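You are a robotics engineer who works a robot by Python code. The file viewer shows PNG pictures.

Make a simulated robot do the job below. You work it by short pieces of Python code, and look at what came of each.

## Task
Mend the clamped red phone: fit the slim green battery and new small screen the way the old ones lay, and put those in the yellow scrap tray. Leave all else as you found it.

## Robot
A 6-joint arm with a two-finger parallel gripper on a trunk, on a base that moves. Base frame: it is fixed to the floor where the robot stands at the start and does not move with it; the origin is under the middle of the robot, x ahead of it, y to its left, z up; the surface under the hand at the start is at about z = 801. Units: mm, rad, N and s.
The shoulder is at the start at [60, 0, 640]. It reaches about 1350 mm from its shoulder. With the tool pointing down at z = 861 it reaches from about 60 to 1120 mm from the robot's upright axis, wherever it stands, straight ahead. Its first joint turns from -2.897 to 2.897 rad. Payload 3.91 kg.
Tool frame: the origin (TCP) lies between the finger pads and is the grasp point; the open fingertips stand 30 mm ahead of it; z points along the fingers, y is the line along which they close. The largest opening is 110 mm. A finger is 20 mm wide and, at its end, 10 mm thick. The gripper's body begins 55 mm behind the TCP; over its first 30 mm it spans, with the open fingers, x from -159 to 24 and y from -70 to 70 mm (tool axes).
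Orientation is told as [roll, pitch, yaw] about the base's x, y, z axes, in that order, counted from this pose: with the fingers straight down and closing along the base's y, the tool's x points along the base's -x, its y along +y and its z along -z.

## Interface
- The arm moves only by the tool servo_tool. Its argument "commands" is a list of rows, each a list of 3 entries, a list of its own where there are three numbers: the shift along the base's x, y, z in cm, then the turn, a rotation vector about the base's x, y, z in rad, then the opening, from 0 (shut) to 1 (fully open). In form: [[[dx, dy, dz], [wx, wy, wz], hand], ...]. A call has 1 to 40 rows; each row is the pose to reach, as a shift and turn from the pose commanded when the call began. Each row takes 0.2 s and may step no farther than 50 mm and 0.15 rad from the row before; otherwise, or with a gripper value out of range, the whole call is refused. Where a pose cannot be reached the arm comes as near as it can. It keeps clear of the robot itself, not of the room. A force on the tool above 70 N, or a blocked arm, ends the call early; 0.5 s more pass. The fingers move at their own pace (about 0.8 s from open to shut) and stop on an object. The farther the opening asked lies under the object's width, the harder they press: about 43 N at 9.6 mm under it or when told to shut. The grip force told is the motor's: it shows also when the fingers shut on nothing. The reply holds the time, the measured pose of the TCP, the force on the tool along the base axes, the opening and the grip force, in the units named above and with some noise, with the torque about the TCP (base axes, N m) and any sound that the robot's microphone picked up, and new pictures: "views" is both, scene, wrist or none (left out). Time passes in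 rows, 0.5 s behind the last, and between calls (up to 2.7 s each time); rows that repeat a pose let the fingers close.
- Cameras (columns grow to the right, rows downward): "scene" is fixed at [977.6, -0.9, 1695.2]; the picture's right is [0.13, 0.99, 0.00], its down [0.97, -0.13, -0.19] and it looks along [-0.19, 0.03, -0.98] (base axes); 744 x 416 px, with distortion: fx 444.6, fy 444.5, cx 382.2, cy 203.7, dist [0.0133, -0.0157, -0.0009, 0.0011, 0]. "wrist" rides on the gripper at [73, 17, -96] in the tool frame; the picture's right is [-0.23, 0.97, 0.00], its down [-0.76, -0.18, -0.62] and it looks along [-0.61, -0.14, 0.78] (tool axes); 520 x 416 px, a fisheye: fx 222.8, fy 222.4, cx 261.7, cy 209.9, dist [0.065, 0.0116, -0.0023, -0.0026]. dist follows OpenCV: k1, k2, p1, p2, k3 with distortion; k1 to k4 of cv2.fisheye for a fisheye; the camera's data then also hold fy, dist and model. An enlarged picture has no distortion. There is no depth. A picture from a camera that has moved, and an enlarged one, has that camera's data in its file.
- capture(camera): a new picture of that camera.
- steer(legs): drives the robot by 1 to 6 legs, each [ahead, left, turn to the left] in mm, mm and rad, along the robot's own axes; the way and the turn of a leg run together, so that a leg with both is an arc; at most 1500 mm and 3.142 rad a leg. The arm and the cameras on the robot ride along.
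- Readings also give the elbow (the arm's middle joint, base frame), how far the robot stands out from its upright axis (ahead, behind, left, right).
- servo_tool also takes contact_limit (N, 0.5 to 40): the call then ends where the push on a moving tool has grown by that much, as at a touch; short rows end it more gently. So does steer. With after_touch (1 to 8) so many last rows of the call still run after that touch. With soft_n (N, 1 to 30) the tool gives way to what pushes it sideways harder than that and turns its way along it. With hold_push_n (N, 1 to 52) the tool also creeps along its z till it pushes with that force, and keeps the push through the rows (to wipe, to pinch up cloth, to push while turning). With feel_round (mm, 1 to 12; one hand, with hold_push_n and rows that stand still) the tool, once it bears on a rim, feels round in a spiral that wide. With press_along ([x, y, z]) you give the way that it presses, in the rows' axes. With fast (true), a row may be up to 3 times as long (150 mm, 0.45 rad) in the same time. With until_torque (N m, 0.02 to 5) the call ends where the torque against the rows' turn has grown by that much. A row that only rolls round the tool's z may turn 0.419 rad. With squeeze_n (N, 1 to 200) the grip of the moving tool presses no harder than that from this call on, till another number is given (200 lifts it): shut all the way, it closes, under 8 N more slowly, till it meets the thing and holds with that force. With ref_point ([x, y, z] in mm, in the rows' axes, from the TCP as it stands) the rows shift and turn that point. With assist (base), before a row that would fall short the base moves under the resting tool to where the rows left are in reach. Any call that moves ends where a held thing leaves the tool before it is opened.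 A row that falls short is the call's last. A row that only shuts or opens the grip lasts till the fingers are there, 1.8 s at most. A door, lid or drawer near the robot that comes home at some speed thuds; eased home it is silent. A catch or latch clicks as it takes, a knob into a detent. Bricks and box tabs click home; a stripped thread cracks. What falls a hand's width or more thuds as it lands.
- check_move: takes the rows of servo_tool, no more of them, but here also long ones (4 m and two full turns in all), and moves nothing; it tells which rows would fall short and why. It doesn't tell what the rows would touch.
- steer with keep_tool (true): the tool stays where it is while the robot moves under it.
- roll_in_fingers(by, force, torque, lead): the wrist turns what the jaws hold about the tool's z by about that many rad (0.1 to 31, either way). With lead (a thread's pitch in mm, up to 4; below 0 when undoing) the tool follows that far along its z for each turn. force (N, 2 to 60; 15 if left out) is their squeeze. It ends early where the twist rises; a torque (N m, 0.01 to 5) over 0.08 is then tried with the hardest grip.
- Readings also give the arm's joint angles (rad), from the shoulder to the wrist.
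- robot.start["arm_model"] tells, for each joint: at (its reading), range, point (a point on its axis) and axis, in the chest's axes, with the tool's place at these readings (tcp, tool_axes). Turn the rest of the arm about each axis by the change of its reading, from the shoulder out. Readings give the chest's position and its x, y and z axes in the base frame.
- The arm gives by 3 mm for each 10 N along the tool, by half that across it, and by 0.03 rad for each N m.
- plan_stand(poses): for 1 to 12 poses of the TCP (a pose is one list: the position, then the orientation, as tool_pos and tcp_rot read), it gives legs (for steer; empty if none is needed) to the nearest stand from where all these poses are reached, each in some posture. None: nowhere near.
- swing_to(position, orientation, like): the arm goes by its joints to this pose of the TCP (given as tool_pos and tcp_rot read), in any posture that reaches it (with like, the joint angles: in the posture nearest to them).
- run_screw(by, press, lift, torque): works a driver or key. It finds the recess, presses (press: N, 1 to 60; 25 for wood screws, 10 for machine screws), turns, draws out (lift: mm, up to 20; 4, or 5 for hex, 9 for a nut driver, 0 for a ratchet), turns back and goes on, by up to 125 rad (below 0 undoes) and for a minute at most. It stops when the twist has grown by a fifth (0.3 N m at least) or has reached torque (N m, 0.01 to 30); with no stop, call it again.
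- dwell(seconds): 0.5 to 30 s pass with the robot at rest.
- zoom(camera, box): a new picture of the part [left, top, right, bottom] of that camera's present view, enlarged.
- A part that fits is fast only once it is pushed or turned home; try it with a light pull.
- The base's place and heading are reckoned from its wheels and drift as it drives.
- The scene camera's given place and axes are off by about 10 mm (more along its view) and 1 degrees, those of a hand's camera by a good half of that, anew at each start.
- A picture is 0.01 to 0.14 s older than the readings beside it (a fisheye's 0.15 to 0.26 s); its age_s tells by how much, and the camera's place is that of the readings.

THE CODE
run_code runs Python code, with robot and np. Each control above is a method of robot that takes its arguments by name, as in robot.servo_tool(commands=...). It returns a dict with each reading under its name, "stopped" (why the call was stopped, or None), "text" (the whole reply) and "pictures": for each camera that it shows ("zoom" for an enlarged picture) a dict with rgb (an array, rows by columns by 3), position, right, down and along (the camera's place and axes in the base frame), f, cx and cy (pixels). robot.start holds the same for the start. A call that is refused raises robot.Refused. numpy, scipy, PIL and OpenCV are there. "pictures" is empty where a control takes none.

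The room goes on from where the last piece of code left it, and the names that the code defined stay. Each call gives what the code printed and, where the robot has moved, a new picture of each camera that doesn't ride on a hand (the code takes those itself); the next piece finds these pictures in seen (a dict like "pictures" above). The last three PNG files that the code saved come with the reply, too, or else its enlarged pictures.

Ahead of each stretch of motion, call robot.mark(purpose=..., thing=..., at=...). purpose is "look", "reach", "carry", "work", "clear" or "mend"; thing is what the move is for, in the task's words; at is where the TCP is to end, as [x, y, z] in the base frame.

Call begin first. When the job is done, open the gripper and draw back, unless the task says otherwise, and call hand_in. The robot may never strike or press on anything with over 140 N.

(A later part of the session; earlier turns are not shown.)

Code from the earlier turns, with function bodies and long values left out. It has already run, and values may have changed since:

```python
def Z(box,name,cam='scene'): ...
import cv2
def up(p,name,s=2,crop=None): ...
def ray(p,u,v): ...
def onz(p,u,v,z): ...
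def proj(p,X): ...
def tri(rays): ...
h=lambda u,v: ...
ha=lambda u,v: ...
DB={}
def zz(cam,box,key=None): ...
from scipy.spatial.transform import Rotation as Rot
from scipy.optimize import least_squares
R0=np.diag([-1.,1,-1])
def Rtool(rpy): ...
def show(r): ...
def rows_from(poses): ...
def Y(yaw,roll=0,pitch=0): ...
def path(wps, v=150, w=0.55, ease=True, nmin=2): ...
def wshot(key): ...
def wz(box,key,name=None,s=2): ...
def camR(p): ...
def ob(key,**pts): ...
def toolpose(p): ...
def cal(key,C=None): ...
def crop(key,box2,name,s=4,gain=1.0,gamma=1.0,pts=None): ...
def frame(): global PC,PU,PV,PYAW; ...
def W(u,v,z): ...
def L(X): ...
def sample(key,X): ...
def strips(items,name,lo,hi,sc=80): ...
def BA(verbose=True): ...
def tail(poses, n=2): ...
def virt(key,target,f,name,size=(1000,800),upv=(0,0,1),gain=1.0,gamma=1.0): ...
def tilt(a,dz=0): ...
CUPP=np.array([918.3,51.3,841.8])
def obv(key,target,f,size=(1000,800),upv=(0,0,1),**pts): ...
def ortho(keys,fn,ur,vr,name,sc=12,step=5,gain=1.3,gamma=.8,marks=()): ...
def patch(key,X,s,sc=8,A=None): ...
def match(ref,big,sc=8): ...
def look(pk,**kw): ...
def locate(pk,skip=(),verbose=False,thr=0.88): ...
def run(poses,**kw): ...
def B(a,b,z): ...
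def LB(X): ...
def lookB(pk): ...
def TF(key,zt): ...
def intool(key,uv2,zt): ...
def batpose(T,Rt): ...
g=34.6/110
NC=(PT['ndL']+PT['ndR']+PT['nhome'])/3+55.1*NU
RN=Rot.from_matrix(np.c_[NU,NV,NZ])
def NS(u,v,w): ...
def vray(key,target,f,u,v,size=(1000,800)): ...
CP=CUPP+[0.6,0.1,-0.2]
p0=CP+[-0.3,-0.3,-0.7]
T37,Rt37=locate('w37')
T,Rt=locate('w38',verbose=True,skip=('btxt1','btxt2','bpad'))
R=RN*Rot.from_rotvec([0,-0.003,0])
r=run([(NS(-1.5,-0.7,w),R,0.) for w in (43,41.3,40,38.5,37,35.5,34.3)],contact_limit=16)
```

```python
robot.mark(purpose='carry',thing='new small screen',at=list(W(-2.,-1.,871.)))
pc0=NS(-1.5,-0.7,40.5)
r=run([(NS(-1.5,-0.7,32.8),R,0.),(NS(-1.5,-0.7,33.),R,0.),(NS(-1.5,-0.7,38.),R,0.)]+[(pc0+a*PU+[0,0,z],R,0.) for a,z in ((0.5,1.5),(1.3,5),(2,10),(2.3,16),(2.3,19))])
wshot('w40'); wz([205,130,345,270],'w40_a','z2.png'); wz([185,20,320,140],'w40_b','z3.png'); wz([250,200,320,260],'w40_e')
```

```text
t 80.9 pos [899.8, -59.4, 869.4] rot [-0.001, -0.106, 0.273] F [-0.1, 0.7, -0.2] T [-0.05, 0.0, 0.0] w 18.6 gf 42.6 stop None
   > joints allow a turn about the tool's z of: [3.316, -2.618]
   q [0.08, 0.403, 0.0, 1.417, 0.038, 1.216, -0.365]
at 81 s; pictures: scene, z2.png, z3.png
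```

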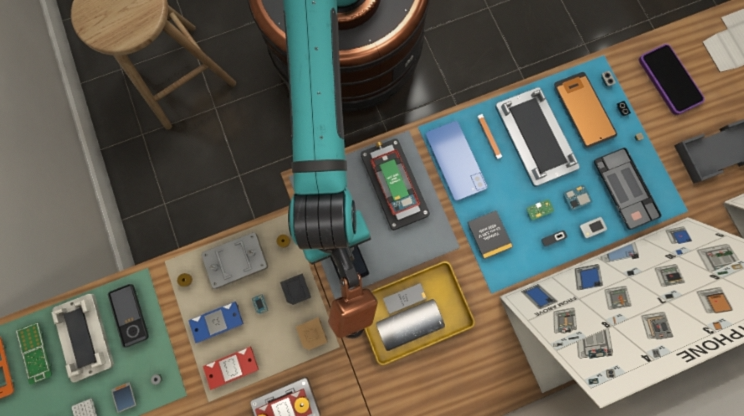

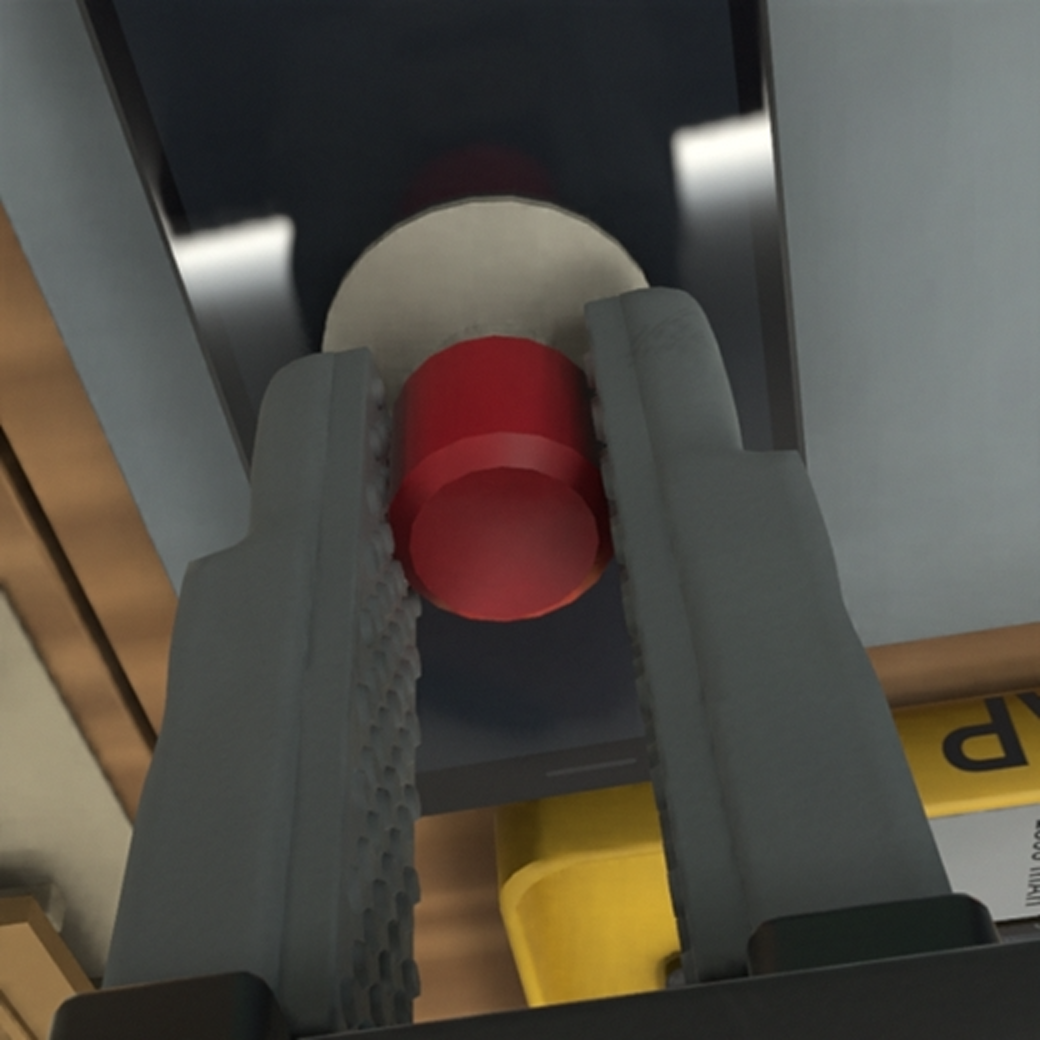

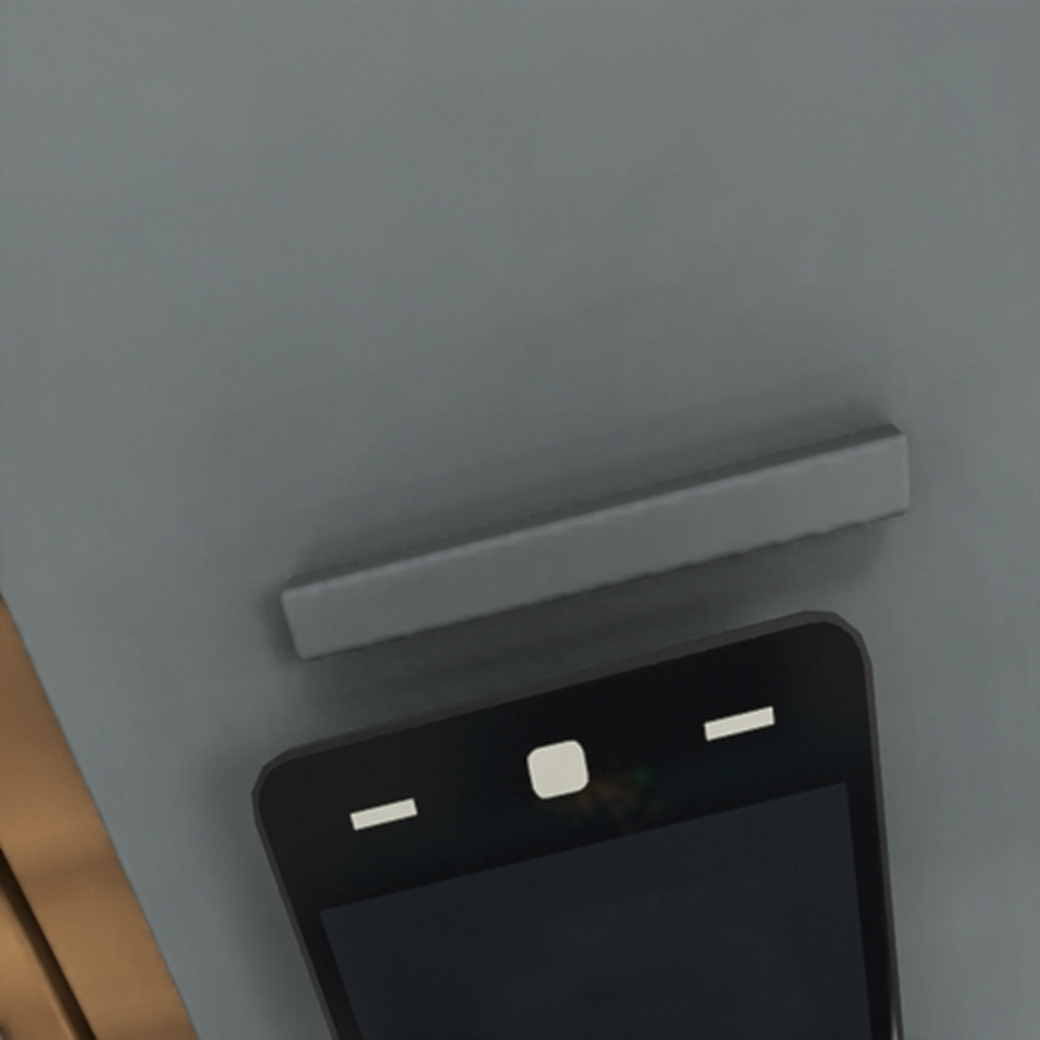

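```python
def centroid(key,uv2,rad=24):
    u,v=[int(round(a/2)) for a in uv2]; im=DB[key]['rgb'][v-rad:v+rad+1,u-rad:u+rad+1].astype(float).mean(-1)
    hi=np.percentile(im,97); m=(im>hi*0.75).astype(np.uint8); n,lab=cv2.connectedComponents(m); m=(lab==lab[rad,rad]).astype(np.uint8)
    md=cv2.dilate(m,np.ones((3,3),np.uint8)); w=np.clip((im-0.42*hi)/(0.4*hi),0,1)*md
    yy,xx=np.mgrid[-rad:rad+1,-rad:rad+1]; return np.array([u+(w*xx).sum()/w.sum(),v+(w*yy).sum()/w.sum()])
T7,Rt7=locate('w7',verbose=True,skip=('sq','chips','shield','bkNR','bkNL','sFR','sFL'))
c7=cal('w7_b'); ZS=829.95
MP=[onz(c7,*centroid('w7_b',a),ZS) for a in [(543,764.5),(724.5,718.5),(369,809)]]
print(L(np.array(MP)))
spk=W(57.9,0.,ZS)
def spk_patch(key,fn,m=0):
    vv,uu=np.meshgrid(np.arange(-7.5-m,6.6+m,1/8),np.arange(55.3-m,60.5+m,1/8)); return sample(key,fn(uu,vv)).astype(np.float32).mean(-1)
SPK=spk_patch('w7_a',lambda u,v:W(u,v,ZS+0*u))
def screen_in_hand(pk,guess):
    # returns the tool pose at which the held screen would lie where the old one lay
    cb=cal(pk+'_b'); ca=cal(pk+'_a'); obs=[centroid(pk+'_b',a) for a in guess]
    def X(e,P):
        Tt=T7+e[:3]; Rr=Rot.from_rotvec(e[3:]).as_matrix()@Rt7
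        return cb['T']+((P-Tt)@Rr)@cb['Rt'].T
    e=np.zeros(6); so=None
    for it in range(3):
        def res(e):
            r=list(np.ravel([(proj(cb,X(e,P))-o)/.2 for P,o in zip(MP,obs)]))+list(e/[5,5,1,.003,.006,.05])
            if so is not None: r+=list((proj(ca,X(e,spk))-so)/.3)
            return np.array(r)
        s=least_squares(res,e,x_scale='jac'); e=s.x
        d,sc=match(SPK,spk_patch(pk+'_a',lambda u,v:X(e,W(u,v,ZS+0*u)),1.5))
        if d is not None: so=proj(ca,X(e,spk+d[0]*PU+d[1]*PV))
        print(d,sc,s.fun)
    Tt=T7+e[:3]; Rr=Rot.from_rotvec(e[3:]).as_matrix()@Rt7
    print('target',L(Tt),(Rot.from_matrix(Rr@R0).as_euler('xyz')-[0,0,PYAW])*1000)
    return Tt,Rr
TT,RT=screen_in_hand('w40',[(558,769),(740,723),(384,814)])
ca=cal('w40_a'); fnn=lambda u,v:ca['T']+((W(u,v,ZS+0*u)-TT)@RT)@ca['Rt'].T
ortho(['w7_b','w7_a'],lambda u,v:W(u,v,ZS+0*u),(-68,68),(-36,36),'z1.png',sc=8,gain=2,gamma=.7)
ortho(['w40_b','w40_a'],fnn,(-68,68),(-36,36),'z2.png',sc=8,gain=2,gamma=.7)
```

```text
[('sNL', 1.0, [-0.0, -0.1]), ('sNR', 1.0, [0.0, 0.1]), ('jNL', 1.0, [0.0, -0.1]), ('jNR', 1.0, [-0.0, 0.1])]
w7 4 tool [ -1.18   0.48 870.91] tip [ -1.22   0.47 840.91] rpy-phone mrad [-0.32  1.34  0.77] cmd [  85.62 -146.03  869.32] vs reading [-0.14  0.28  0.25]
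[[-55.13  -0.08 829.95]
 [-55.1   17.   829.95]
 [-55.11 -17.15 829.95]]
[-0.4  -0.03] 0.8408069 [-0.1   0.06  0.06 -0.02  0.03 -0.03 -0.07 -0.29  0.09  0.01  0.04 -0.03]
[-0.01 -0.  ] 0.8422233 [-0.12  0.03 -0.02  0.21  0.06 -0.29 -0.1  -0.29  0.3   0.22 -0.49 -0.02  0.17  0.09]
[-0.01 -0.01] 0.8422 [-0.12  0.04 -0.02  0.18  0.06 -0.27 -0.1  -0.29  0.29  0.2  -0.49 -0.02  0.15  0.09]
target [ -2.04  -0.82 871.2 ] [-0.47 -1.68 -0.33]
at 81 s; pictures: z1.png, z2.png
```

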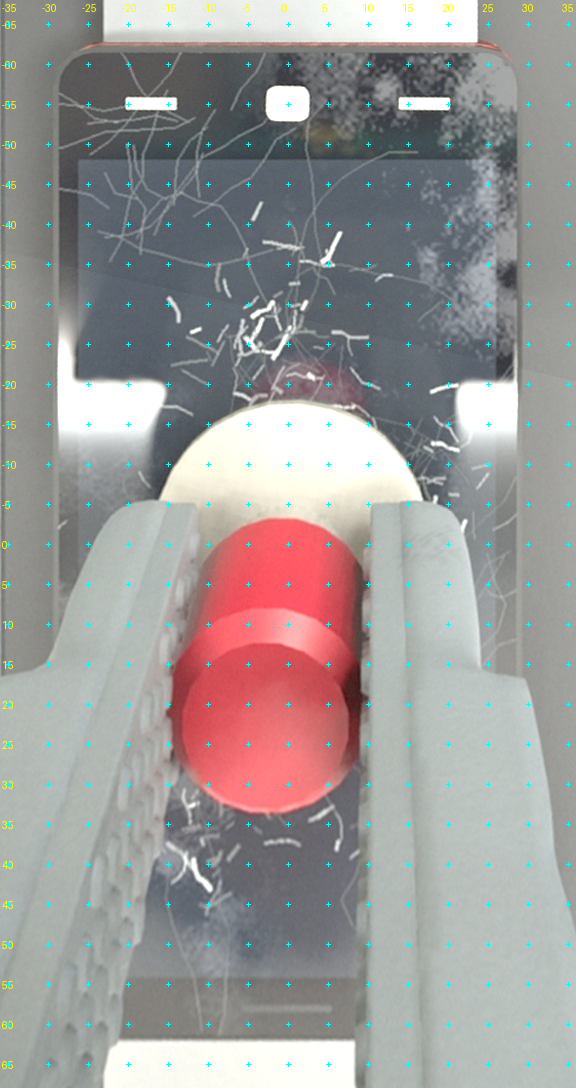

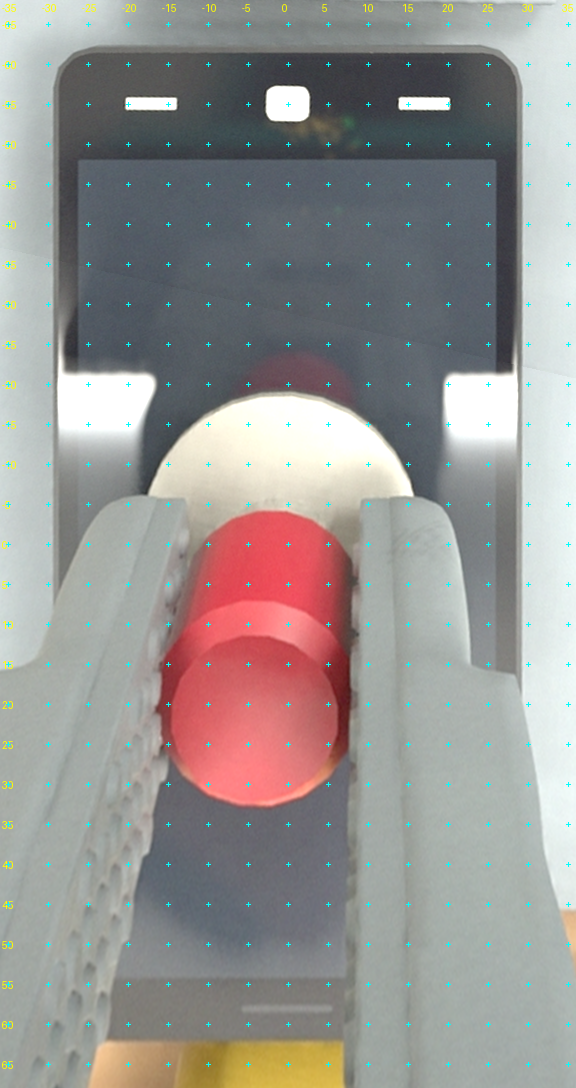

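```python
R=Y(PYAW,-0.0005,-0.0015)
ps=tail(path([(W(74.,-126.,887.),Y(PYAW+0.015,0,-0.06),None),(W(3.,-8.,889.),R,None),(W(-1.3,-0.9,881.),R,None),(W(-1.3,-0.9,874.),R,None)],v=110),3)
r=run(ps)
SK=('sq','chips','shield','bkNR','bkNL','sFR','sFL','nhome','ndR','ndL','btxt1','btxt2','bpad')
def scrpose(T,Rt):
    out=[L(T+Rt@(RT.T@(W(u,0.,ZS)-TT)))-[u,0,ZS] for u in (-62.,0.,62.)]
    print('screen error near',out[0],'mid',out[1],'far',out[2]); return out
T,Rt=look('w41',skip=SK,verbose=True); scrpose(T,Rt); up(DB['w41_b'],'z1.png',2)
```

```text
t 83.6 pos [779.2, 58.3, 874.8] rot [0.0, -0.003, 0.255] F [-0.4, -0.8, -1.1] T [0.0, 0.03, -0.02] w 18.6 gf 42.9 stop None
   > joints allow a turn about the tool's z of: [3.142, -2.793]
   q [-0.082, 0.234, 0.0, 1.648, 0.0, 1.253, -0.173]
[('sNL', 1.0, [0.0, 0.0]), ('sNR', 1.0, [-0.1, 0.1]), ('jNL', 1.0, [0.1, -0.1]), ('jNR', 1.0, [-0.1, -0.0])]
w41 4 tool [ -1.14  -1.96 874.97] tip [ -1.04  -1.96 844.97] rpy-phone mrad [-0.27 -3.41  2.77] cmd [ -1.3  -0.9 874. ] vs reading [ 0.38 -0.83  0.94]
screen error near [ 0.97 -1.31  3.67] mid [ 0.97 -1.12  3.77] far [ 0.97 -0.93  3.88]
at 84 s; pictures: scene, z1.png
```

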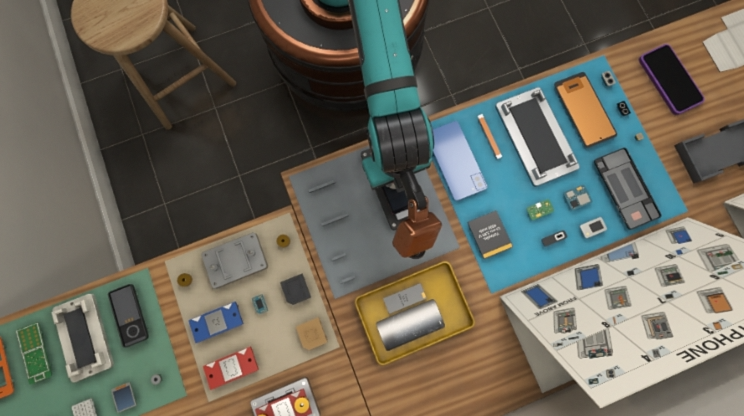

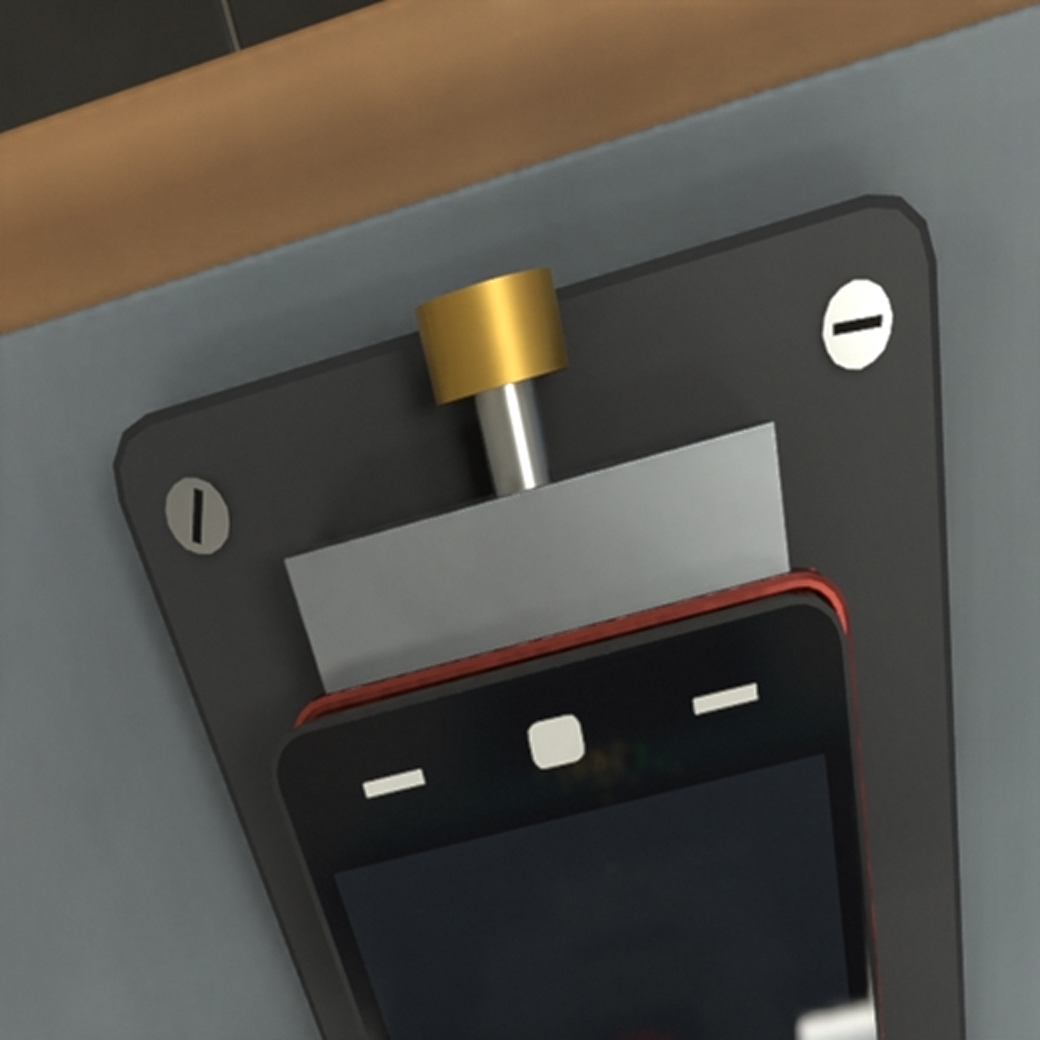

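```python
R=Y(PYAW-0.001,-0.0005,-0.001)
r=run([(W(-1.85,-0.5,z),R,0.) for z in (873.2,872.5,872.3)])
T,Rt=look('w42',skip=SK); scrpose(T,Rt); up(DB['w42_b'],'z1.png',1)
```

```text
t 84.3 pos [778.8, 58.1, 871.7] rot [-0.002, -0.003, 0.255] F [-0.1, -0.1, 0.9] T [-0.05, -0.02, 0.01] w 18.6 gf 42.8 stop None
   > joints allow a turn about the tool's z of: [3.142, -2.793]
   q [-0.082, 0.232, 0.0, 1.653, 0.0, 1.248, -0.173]
w42 4 tool [ -2.05  -1.31 872.53] tip [ -1.92  -1.37 842.53] rpy-phone mrad [-2.04 -4.41  2.46] cmd [ -1.85  -0.5  872.3 ] vs reading [-0.03  0.12  0.26]
screen error near [ 0.1  -0.72  1.16] mid [ 0.1  -0.54  1.33] far [ 0.1  -0.37  1.5 ]
at 84 s; pictures: scene, z1.png
```

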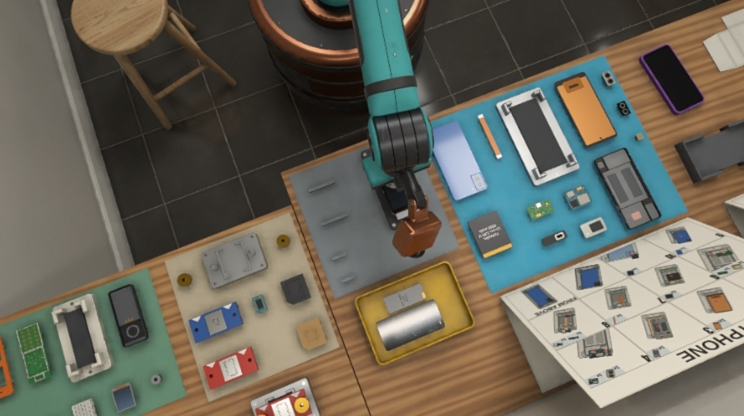

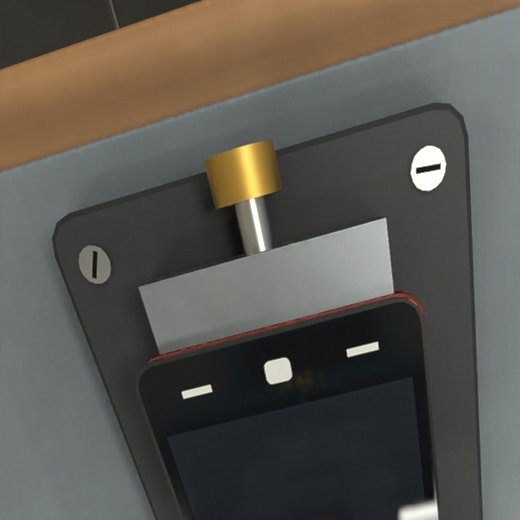

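```python
r=run([(W(-1.85,-0.25,z),R,0.) for z in (872.1,871.5,870.8,870.5)])
T,Rt=look('w43',skip=SK); scrpose(T,Rt); up(DB['w43_b'],'z1.png',1)
```

```text
t 85.3 pos [778.4, 59.7, 871.0] rot [-0.002, -0.003, 0.255] F [-0.1, -0.5, 2.6] T [-0.04, 0.0, 0.0] w 18.6 gf 43.3 stop None
   > joints allow a turn about the tool's z of: [3.142, -2.793]
   q [-0.084, 0.232, 0.0, 1.655, 0.0, 1.248, -0.171]
w43 4 tool [ -2.38   0.05 871.56] tip [ -2.27   0.01 841.56] rpy-phone mrad [-1.47 -3.51  2.48] cmd [ -1.85  -0.25 870.5 ] vs reading [-0.23 -0.45  1.02]
screen error near [-0.26  0.66  0.25] mid [-0.26  0.84  0.36] far [-0.26  1.01  0.47]
at 85 s; pictures: scene, z1.png
```

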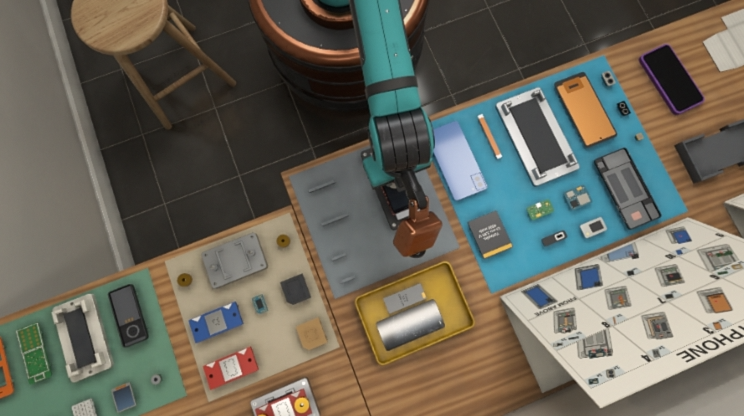

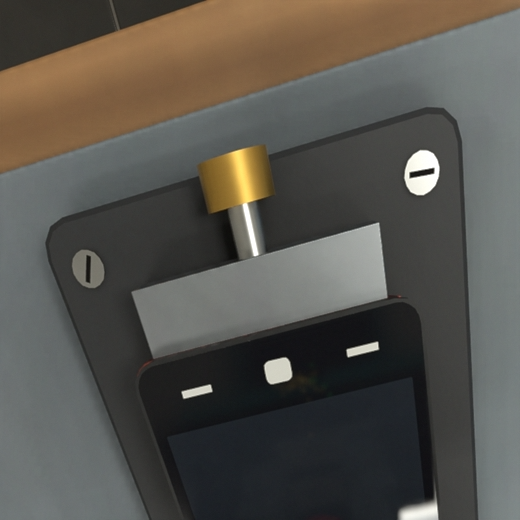

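```python
R=Y(PYAW-0.002,-0.0005,-0.001)
r=run([(W(-1.8,-0.6,870.5),R,0.),(W(-1.8,-0.65,870.45),R,0.)])
T,Rt=look('w44',skip=SK); scrpose(T,Rt); up(DB['w44_b'],'z1.png',1)
```

```text
t 85.9 pos [778.9, 59.3, 871.0] rot [0.0, -0.003, 0.255] F [1.0, 0.0, 1.9] T [0.04, -0.04, -0.01] w 18.6 gf 42.9 stop None
   > joints allow a turn about the tool's z of: [3.142, -2.793]
   q [-0.082, 0.234, 0.0, 1.653, 0.0, 1.248, -0.173]
w44 4 tool [ -2.23  -0.06 871.08] tip [ -2.12  -0.08 841.08] rpy-phone mrad [-0.81 -3.57  2.4 ] cmd [ -1.8   -0.65 870.45] vs reading [ 0.29 -0.01 -0.01]
screen error near [-0.11  0.58 -0.23] mid [-0.11  0.75 -0.12] far [-0.11  0.92  0.  ]
at 86 s; pictures: scene, z1.png
```

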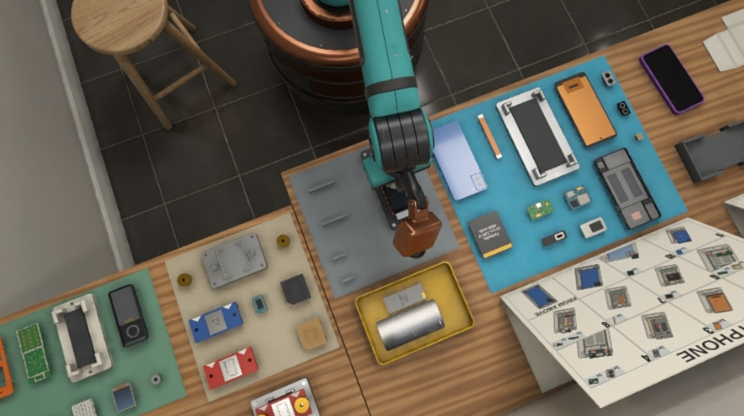

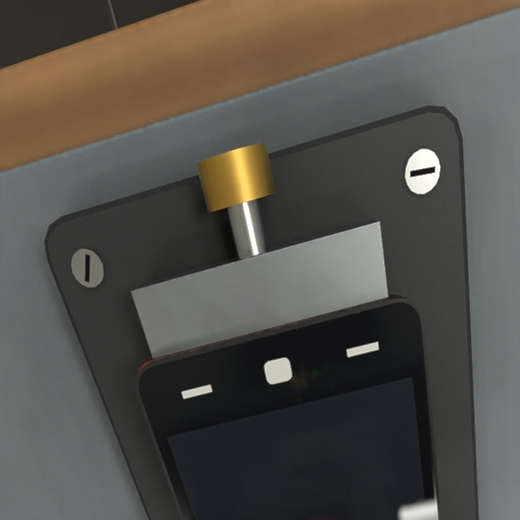

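```python
R=Y(PYAW-0.003,-0.0005,-0.001)
r=run([(W(-1.8,-1.1,870.45),R,0.),(W(-1.8,-1.15,870.4),R,0.)])
T,Rt=look('w45',skip=SK); scrpose(T,Rt); up(DB['w45_b'],'z1.png',1)
```

```text
t 86.4 pos [778.4, 59.5, 869.5] rot [0.002, -0.002, 0.247] F [0.2, -0.4, 1.4] T [0.03, 0.0, 0.02] w 18.6 gf 43.1 stop None
   > joints allow a turn about the tool's z of: [3.142, -2.793]
   q [-0.082, 0.232, 0.0, 1.655, 0.0, 1.248, -0.166]
w45 4 tool [ -2.52  -0.67 871.  ] tip [ -2.42  -0.68 841.  ] rpy-phone mrad [-0.23 -3.3   0.43] cmd [ -1.8   -1.15 870.4 ] vs reading [-0.29 -0.42  0.48]
screen error near [-0.41  0.11 -0.3 ] mid [-0.41  0.16 -0.2 ] far [-0.41  0.21 -0.1 ]
at 86 s; pictures: scene, z1.png
```

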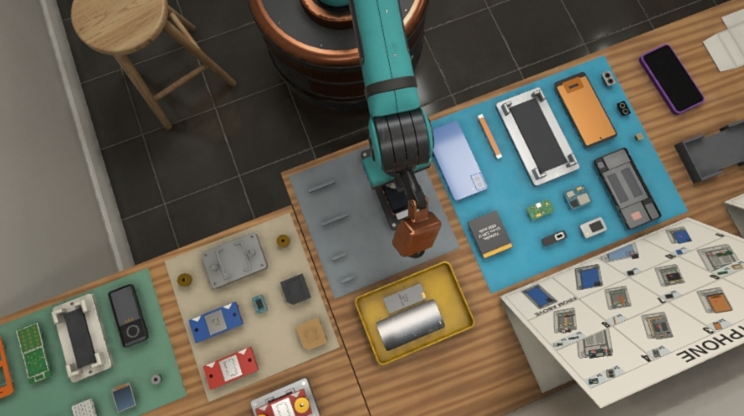

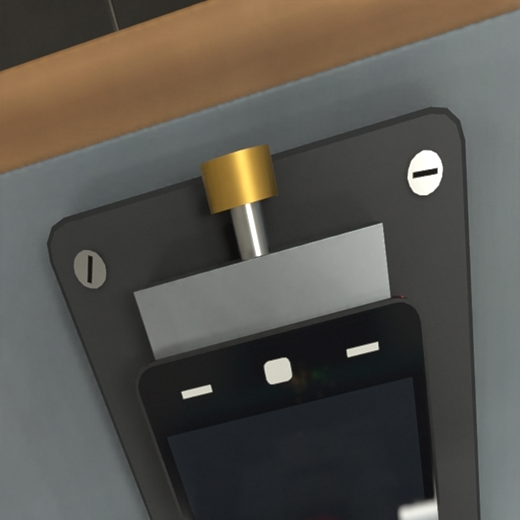

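```python
robot.mark(purpose='work',thing='new small screen',at=list(TT))
r=run([(W(-1.4,-1.1,z),R,0.) for z in (870.3,869.5,868.3,867,865.8)])
T,Rt=look('w46',skip=SK); scrpose(T,Rt); up(DB['w46_b'],'z1.png',2)
```

```text
t 87.7 pos [780.0, 57.6, 870.6] rot [0.0, -0.007, 0.246] F [2.5, 0.7, 10.6] T [-0.01, -0.08, 0.02] w 18.6 gf 42.9 stop None
   > joints allow a turn about the tool's z of: [3.142, -2.793]
   q [-0.08, 0.234, 0.0, 1.655, 0.0, 1.244, -0.166]
w46 4 tool [ -1.46  -1.65 871.19] tip [ -1.24  -1.65 841.19] rpy-phone mrad [ 0.04 -7.26 -6.38] cmd [ -1.4  -1.1 865.8] vs reading [0.12 0.03 0.23]
screen error near [ 0.82 -0.44 -0.34] mid [ 0.82 -0.82  0.  ] far [ 0.81 -1.19  0.35]
at 88 s; pictures: scene, z1.png
```

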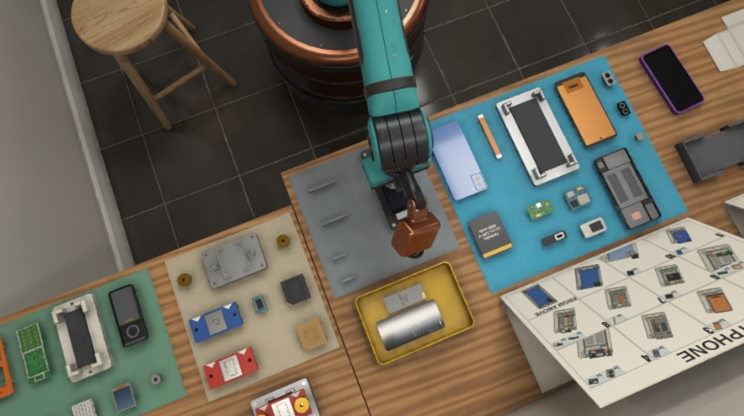

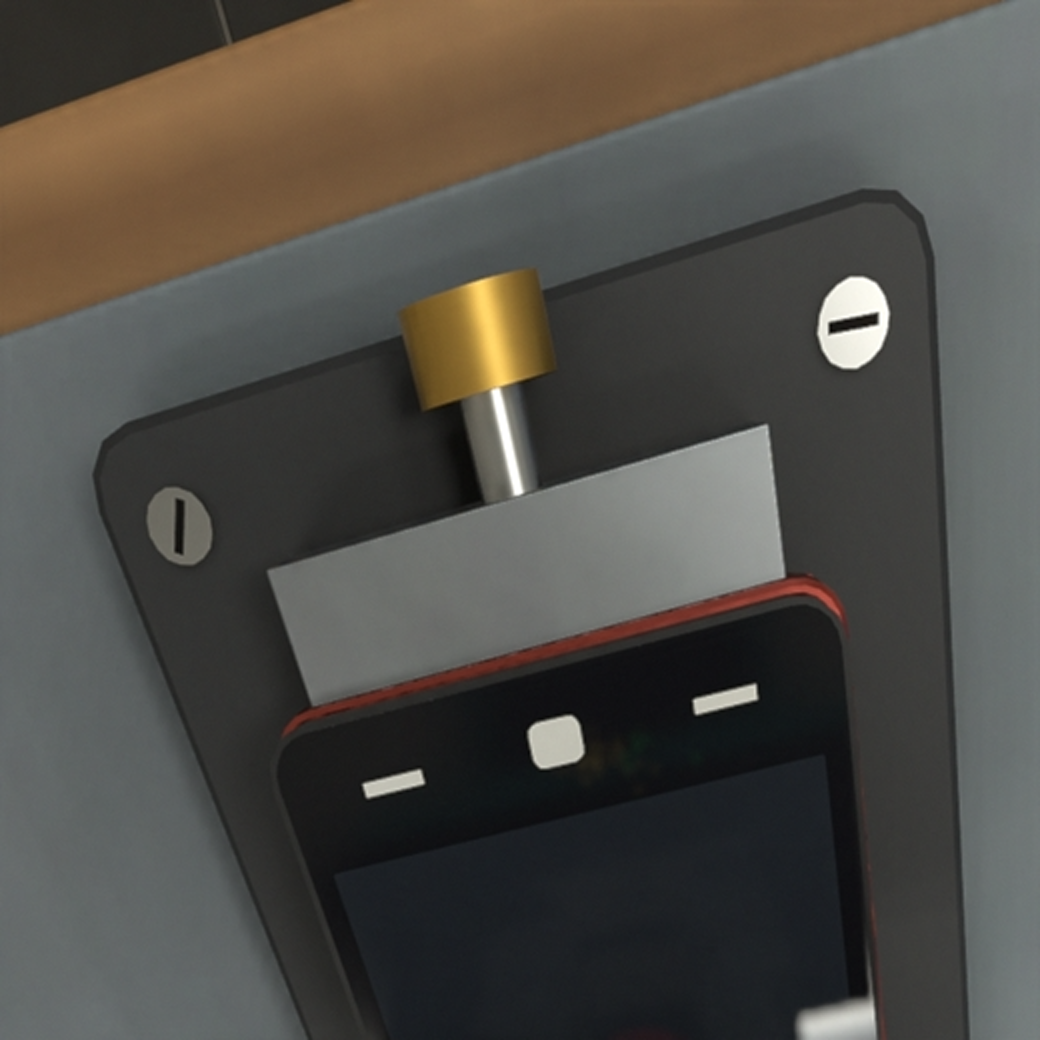

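```python
R=Y(PYAW-0.001,-0.0005,-0.001)
r=run([(W(-1.8,-0.7,867.2),R,0.),(W(-2.05,-0.4,868.),R,0.),(W(-2.1,-0.35,868.),R,0.)])
T,Rt=look('w47',skip=SK); scrpose(T,Rt); up(DB['w47_b'],'z1.png',1)
```

```text
t 88.7 pos [779.1, 60.6, 870.9] rot [-0.001, -0.002, 0.246] F [1.4, -1.0, 6.1] T [-0.03, -0.03, 0.02] w 18.6 gf 42.8 stop None
   > joints allow a turn about the tool's z of: [3.142, -2.793]
   q [-0.082, 0.234, 0.0, 1.655, -0.002, 1.246, -0.162]
w47 4 tool [ -1.86  -1.2  871.07] tip [ -1.75  -1.23 841.07] rpy-phone mrad [-0.91 -3.71 -6.58] cmd [ -2.1   -0.35 868.  ] vs reading [ 0.27 -1.17  0.68]
screen error near [ 0.27 -0.03 -0.25] mid [ 0.27 -0.42 -0.13] far [ 0.27 -0.8  -0.  ]
at 89 s; pictures: scene, z1.png
```

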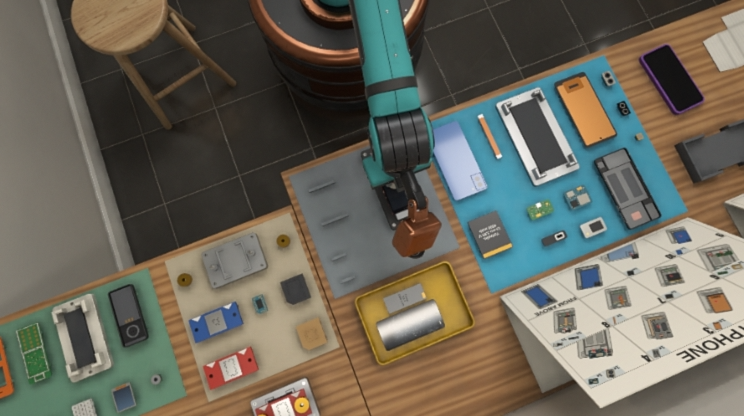

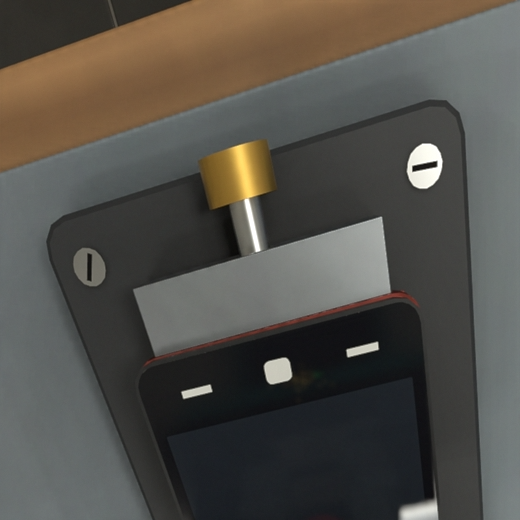

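```python
R=Y(PYAW+0.004,-0.0005,-0.001)
r=run([(W(-2.1,-0.25,868.),R,0.),(W(-2.1,-0.2,867.9),R,0.)])
T,Rt=look('w48',skip=SK); scrpose(T,Rt); up(DB['w48_b'],'z1.png',1)
```

```text
t 89.1 pos [778.9, 60.9, 870.9] rot [-0.001, -0.004, 0.251] F [0.0, -0.7, 6.5] T [-0.01, 0.0, -0.09] w 18.6 gf 43.0 stop None
   > joints allow a turn about the tool's z of: [3.142, -2.793]
   q [-0.084, 0.234, 0.0, 1.655, -0.002, 1.246, -0.168]
w48 4 tool [ -2.33   0.   871.08] tip [ -2.18  -0.04 841.08] rpy-phone mrad [-1.29 -4.97 -2.85] cmd [ -2.1  -0.2 867.9] vs reading [-0.12 -0.72  0.26]
screen error near [-0.15  0.94 -0.32] mid [-0.15  0.78 -0.12] far [-0.15  0.63  0.09]
at 89 s; pictures: scene, z1.png
```

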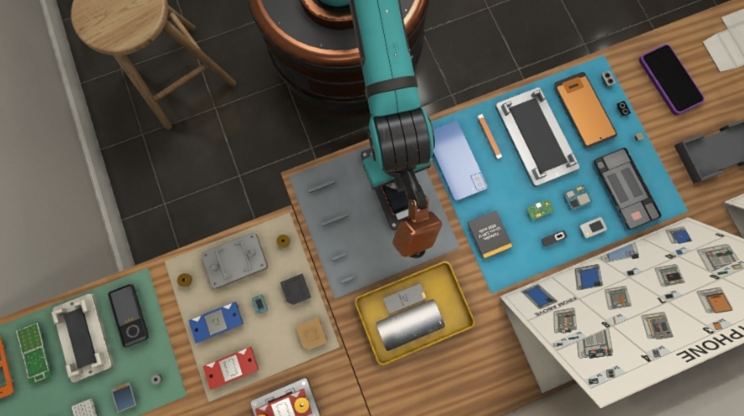

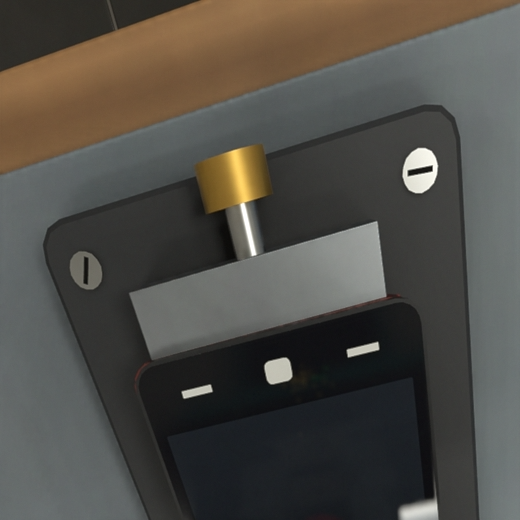

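```python
r=run([(W(-2.1,v,z),R,0.) for v,z in ((-0.4,866.8),(-0.8,866.),(-0.85,865.6),(-0.85,865.4),(-0.85,865.3))])
T,Rt=look('w49',skip=SK); scrpose(T,Rt); up(DB['w49_b'],'z1.png',1)
```

```text
t 90.2 pos [778.8, 60.6, 870.9] rot [0.0, -0.008, 0.253] F [0.0, 2.4, 13.2] T [0.08, -0.04, -0.05] w 18.6 gf 43.2 stop None
   > joints allow a turn about the tool's z of: [3.142, -2.793]
   q [-0.082, 0.234, 0.0, 1.655, 0.002, 1.244, -0.171]
w49 4 tool [ -2.56  -0.18 871.14] tip [ -2.32  -0.18 841.14] rpy-phone mrad [-0.16 -7.83  0.94] cmd [ -2.1   -0.85 865.3 ] vs reading [-0.46 -0.63 -0.07]
screen error near [-0.26  0.58 -0.43] mid [-0.26  0.66 -0.04] far [-0.26  0.74  0.34]
at 90 s; pictures: scene, z1.png
```

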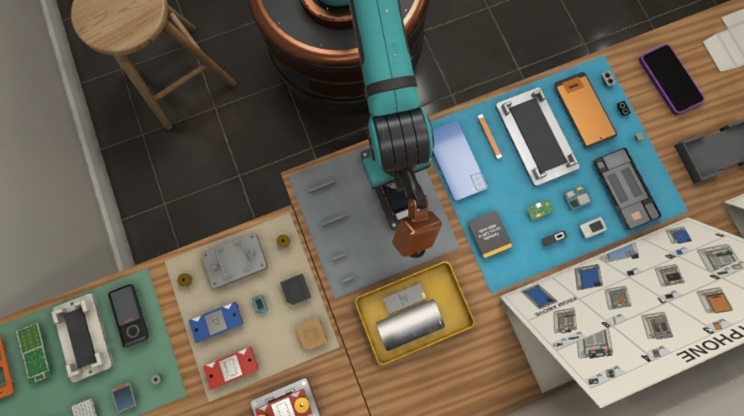

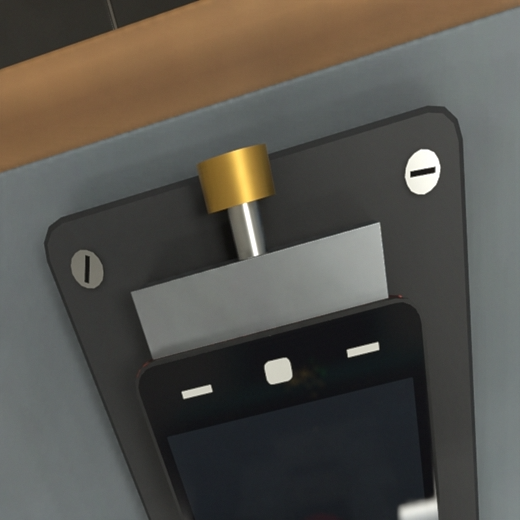

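```python
r=run([(W(u,v,z),R,0.) for u,v,z in ((-1.9,-1.3,865.3),(-1.8,-1.55,865.2),(-1.8,-1.6,865.1))])
T,Rt=look('w50',skip=SK); scrpose(T,Rt); up(DB['w50_b'],'z1.png',1)
```

```text
t 90.9 pos [779.1, 60.4, 870.9] rot [0.0, -0.004, 0.253] F [-1.4, 2.1, 13.3] T [0.07, 0.07, 0.04] w 18.6 gf 43.6 stop None
   > joints allow a turn about the tool's z of: [3.142, -2.793]
   q [-0.082, 0.236, 0.0, 1.653, 0.002, 1.246, -0.173]
w50 4 tool [ -2.43  -0.21 870.82] tip [ -2.28  -0.21 840.82] rpy-phone mrad [-0.07 -4.78  1.32] cmd [ -1.8  -1.6 865.1] vs reading [-1.28 -0.81  0.28]
screen error near [-0.26  0.53 -0.57] mid [-0.26  0.63 -0.37] far [-0.26  0.74 -0.18]
at 91 s; pictures: scene, z1.png
```

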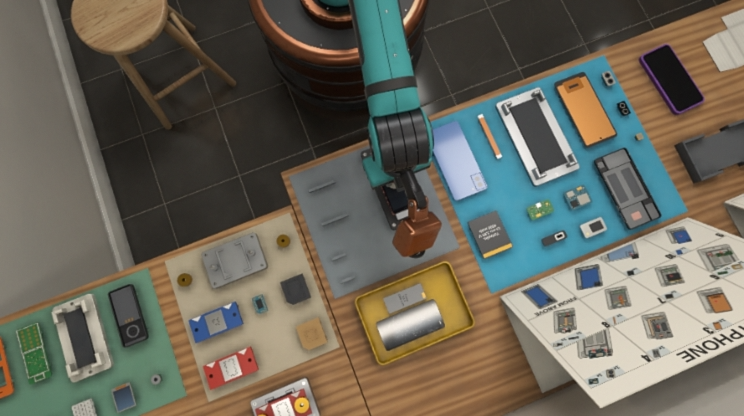

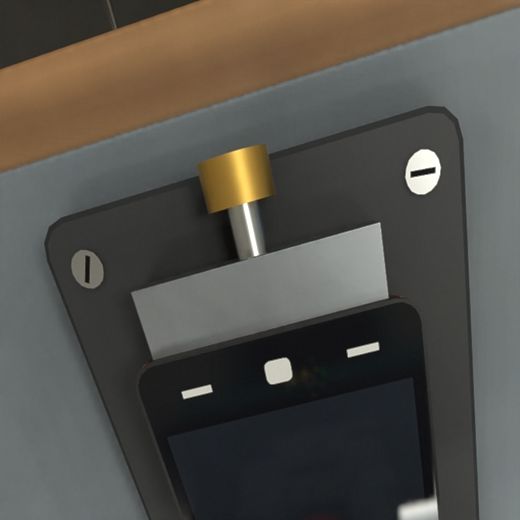

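```python
r=run([(W(u,v,z),R,0.) for u,v,z in ((-1.8,-2.1,865.),(-1.8,-2.3,864.9),(-1.8,-2.35,864.8))])
T,Rt=look('w51',skip=SK); scrpose(T,Rt); up(DB['w51_b'],'z1.png',1)
```

```text
t 91.6 pos [780.3, 57.2, 871.0] rot [0.002, -0.004, 0.254] F [-1.1, 1.8, 12.6] T [0.09, 0.08, 0.0] w 18.6 gf 42.8 stop None
   > joints allow a turn about the tool's z of: [3.142, -2.793]
   q [-0.08, 0.236, 0.0, 1.653, 0.002, 1.248, -0.175]
w51 4 tool [ -2.19  -0.82 871.05] tip [ -2.05  -0.77 841.05] rpy-phone mrad [ 1.55 -4.55  1.23] cmd [ -1.8   -2.35 864.8 ] vs reading [-0.91  1.58  0.29]
screen error near [-0.03 -0.01 -0.32] mid [-0.03  0.09 -0.14] far [-0.03  0.19  0.04]
at 92 s; pictures: scene, z1.png
```

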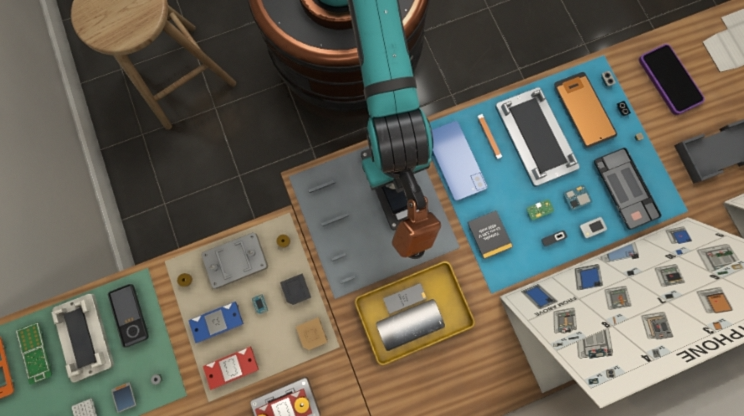

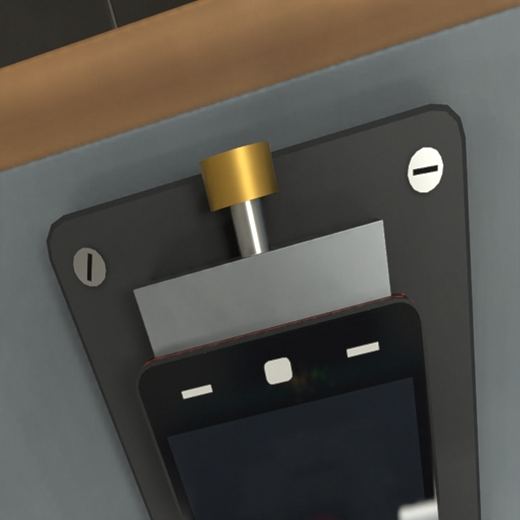

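```python
r=run([(W(u,v,z),R,0.) for u,v,z in ((-1.85,-1.6,864.),(-1.9,-1.3,863.),(-1.9,-1.3,862.5))])
T,Rt=look('w52',skip=SK); scrpose(T,Rt); up(DB['w52_b'],'z1.png',1)
```

```text
t 92.3 pos [780.2, 57.3, 871.0] rot [-0.001, -0.005, 0.253] F [1.1, -0.7, 19.2] T [0.0, 0.03, -0.01] w 18.6 gf 43.4 stop None
   > joints allow a turn about the tool's z of: [3.142, -2.793]
   q [-0.082, 0.236, 0.0, 1.653, -0.002, 1.244, -0.173]
w52 4 tool [ -2.03  -1.64 871.01] tip [ -1.86  -1.65 841.01] rpy-phone mrad [-0.39 -5.82  1.51] cmd [ -1.9  -1.3 862.5] vs reading [-1.24  0.37  0.43]
screen error near [ 0.18 -0.93 -0.44] mid [ 0.18 -0.81 -0.19] far [ 0.18 -0.7   0.07]
at 92 s; pictures: scene, z1.png
```

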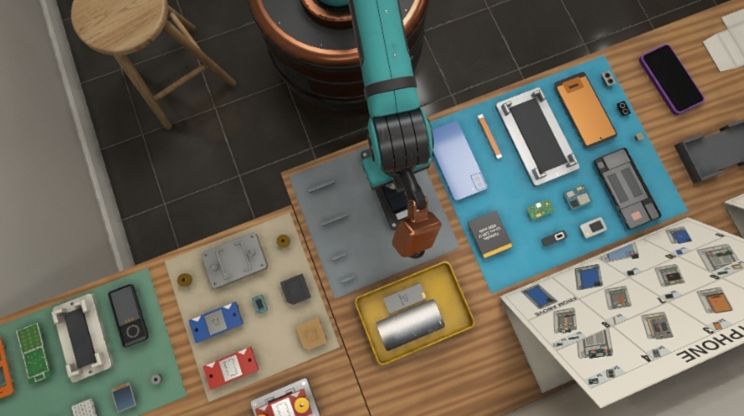

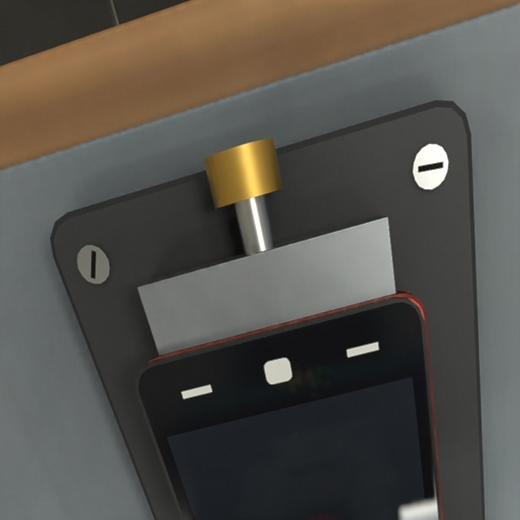

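```python
r=run([(W(u,v,z),R,0.) for u,v,z in ((-1.9,-0.1,863.),(-1.9,-0.05,864.3),(-1.9,-0.05,865.2),(-1.9,-0.05,865.3),(-1.9,-0.05,865.3))])
T,Rt=look('w53',skip=SK); scrpose(T,Rt); up(DB['w53_b'],'z1.png',1)
```

```text
t 93.4 pos [780.4, 57.4, 871.0] rot [-0.004, -0.005, 0.254] F [0.6, -0.7, 12.9] T [-0.05, 0.0, 0.02] w 18.6 gf 42.9 stop None
   > joints allow a turn about the tool's z of: [3.142, -2.793]
   q [-0.082, 0.236, 0.0, 1.653, -0.003, 1.246, -0.171]
w53 4 tool [ -1.87  -1.47 871.15] tip [ -1.72  -1.54 841.15] rpy-phone mrad [-2.32 -5.02  1.99] cmd [ -1.9   -0.05 865.3 ] vs reading [-1.31  0.43  0.52]
screen error near [ 0.31 -0.87 -0.25] mid [ 0.31 -0.72 -0.04] far [ 0.31 -0.58  0.17]
at 93 s; pictures: scene, z1.png
```

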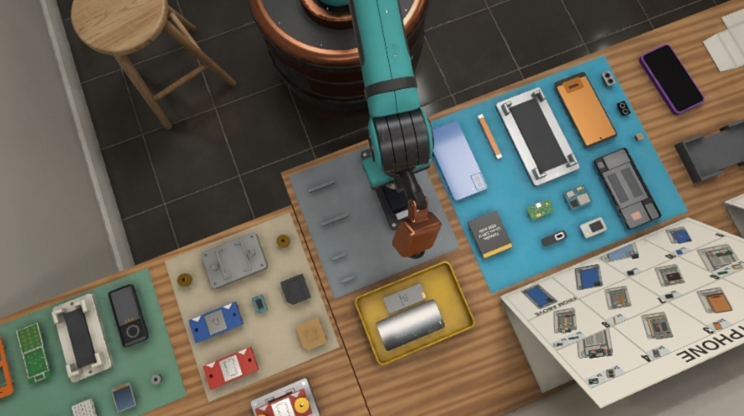

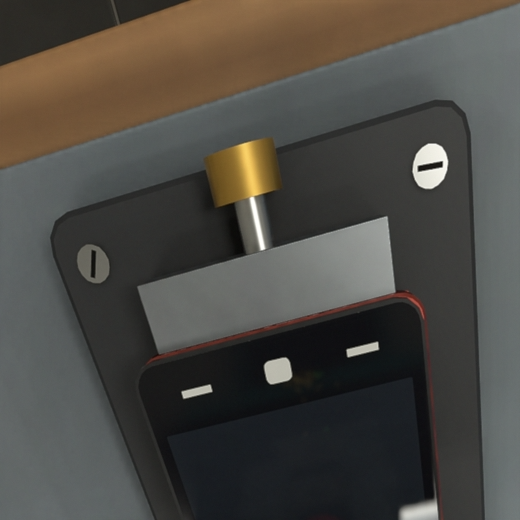

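```python
R=Y(PYAW+0.001,0.0013,-0.001)
r=run([(W(-1.85,v,z),R,0.) for v,z in ((-0.5,868.),(-0.7,870.5),(-0.7,872.),(-0.7,872.8),(-0.7,873.))])
T,Rt=look('w54',skip=SK); scrpose(T,Rt); up(DB['w54_b'],'z1.png',1)
```

```text
t 94.6 pos [779.6, 60.5, 871.8] rot [-0.003, -0.004, 0.256] F [1.2, -1.3, 0.2] T [-0.02, -0.02, 0.01] w 18.6 gf 42.8 stop None
   > joints allow a turn about the tool's z of: [3.142, -2.793]
   q [-0.084, 0.232, 0.0, 1.653, -0.002, 1.25, -0.171]
w54 4 tool [ -2.34  -0.07 872.71] tip [ -2.19  -0.13 842.71] rpy-phone mrad [-2.28 -4.89  2.26] cmd [ -1.85  -0.7  873.  ] vs reading [-0.06 -0.34  0.5 ]
screen error near [-0.17  0.53  1.31] mid [-0.17  0.69  1.51] far [-0.17  0.85  1.71]
at 95 s; pictures: scene, z1.png
```

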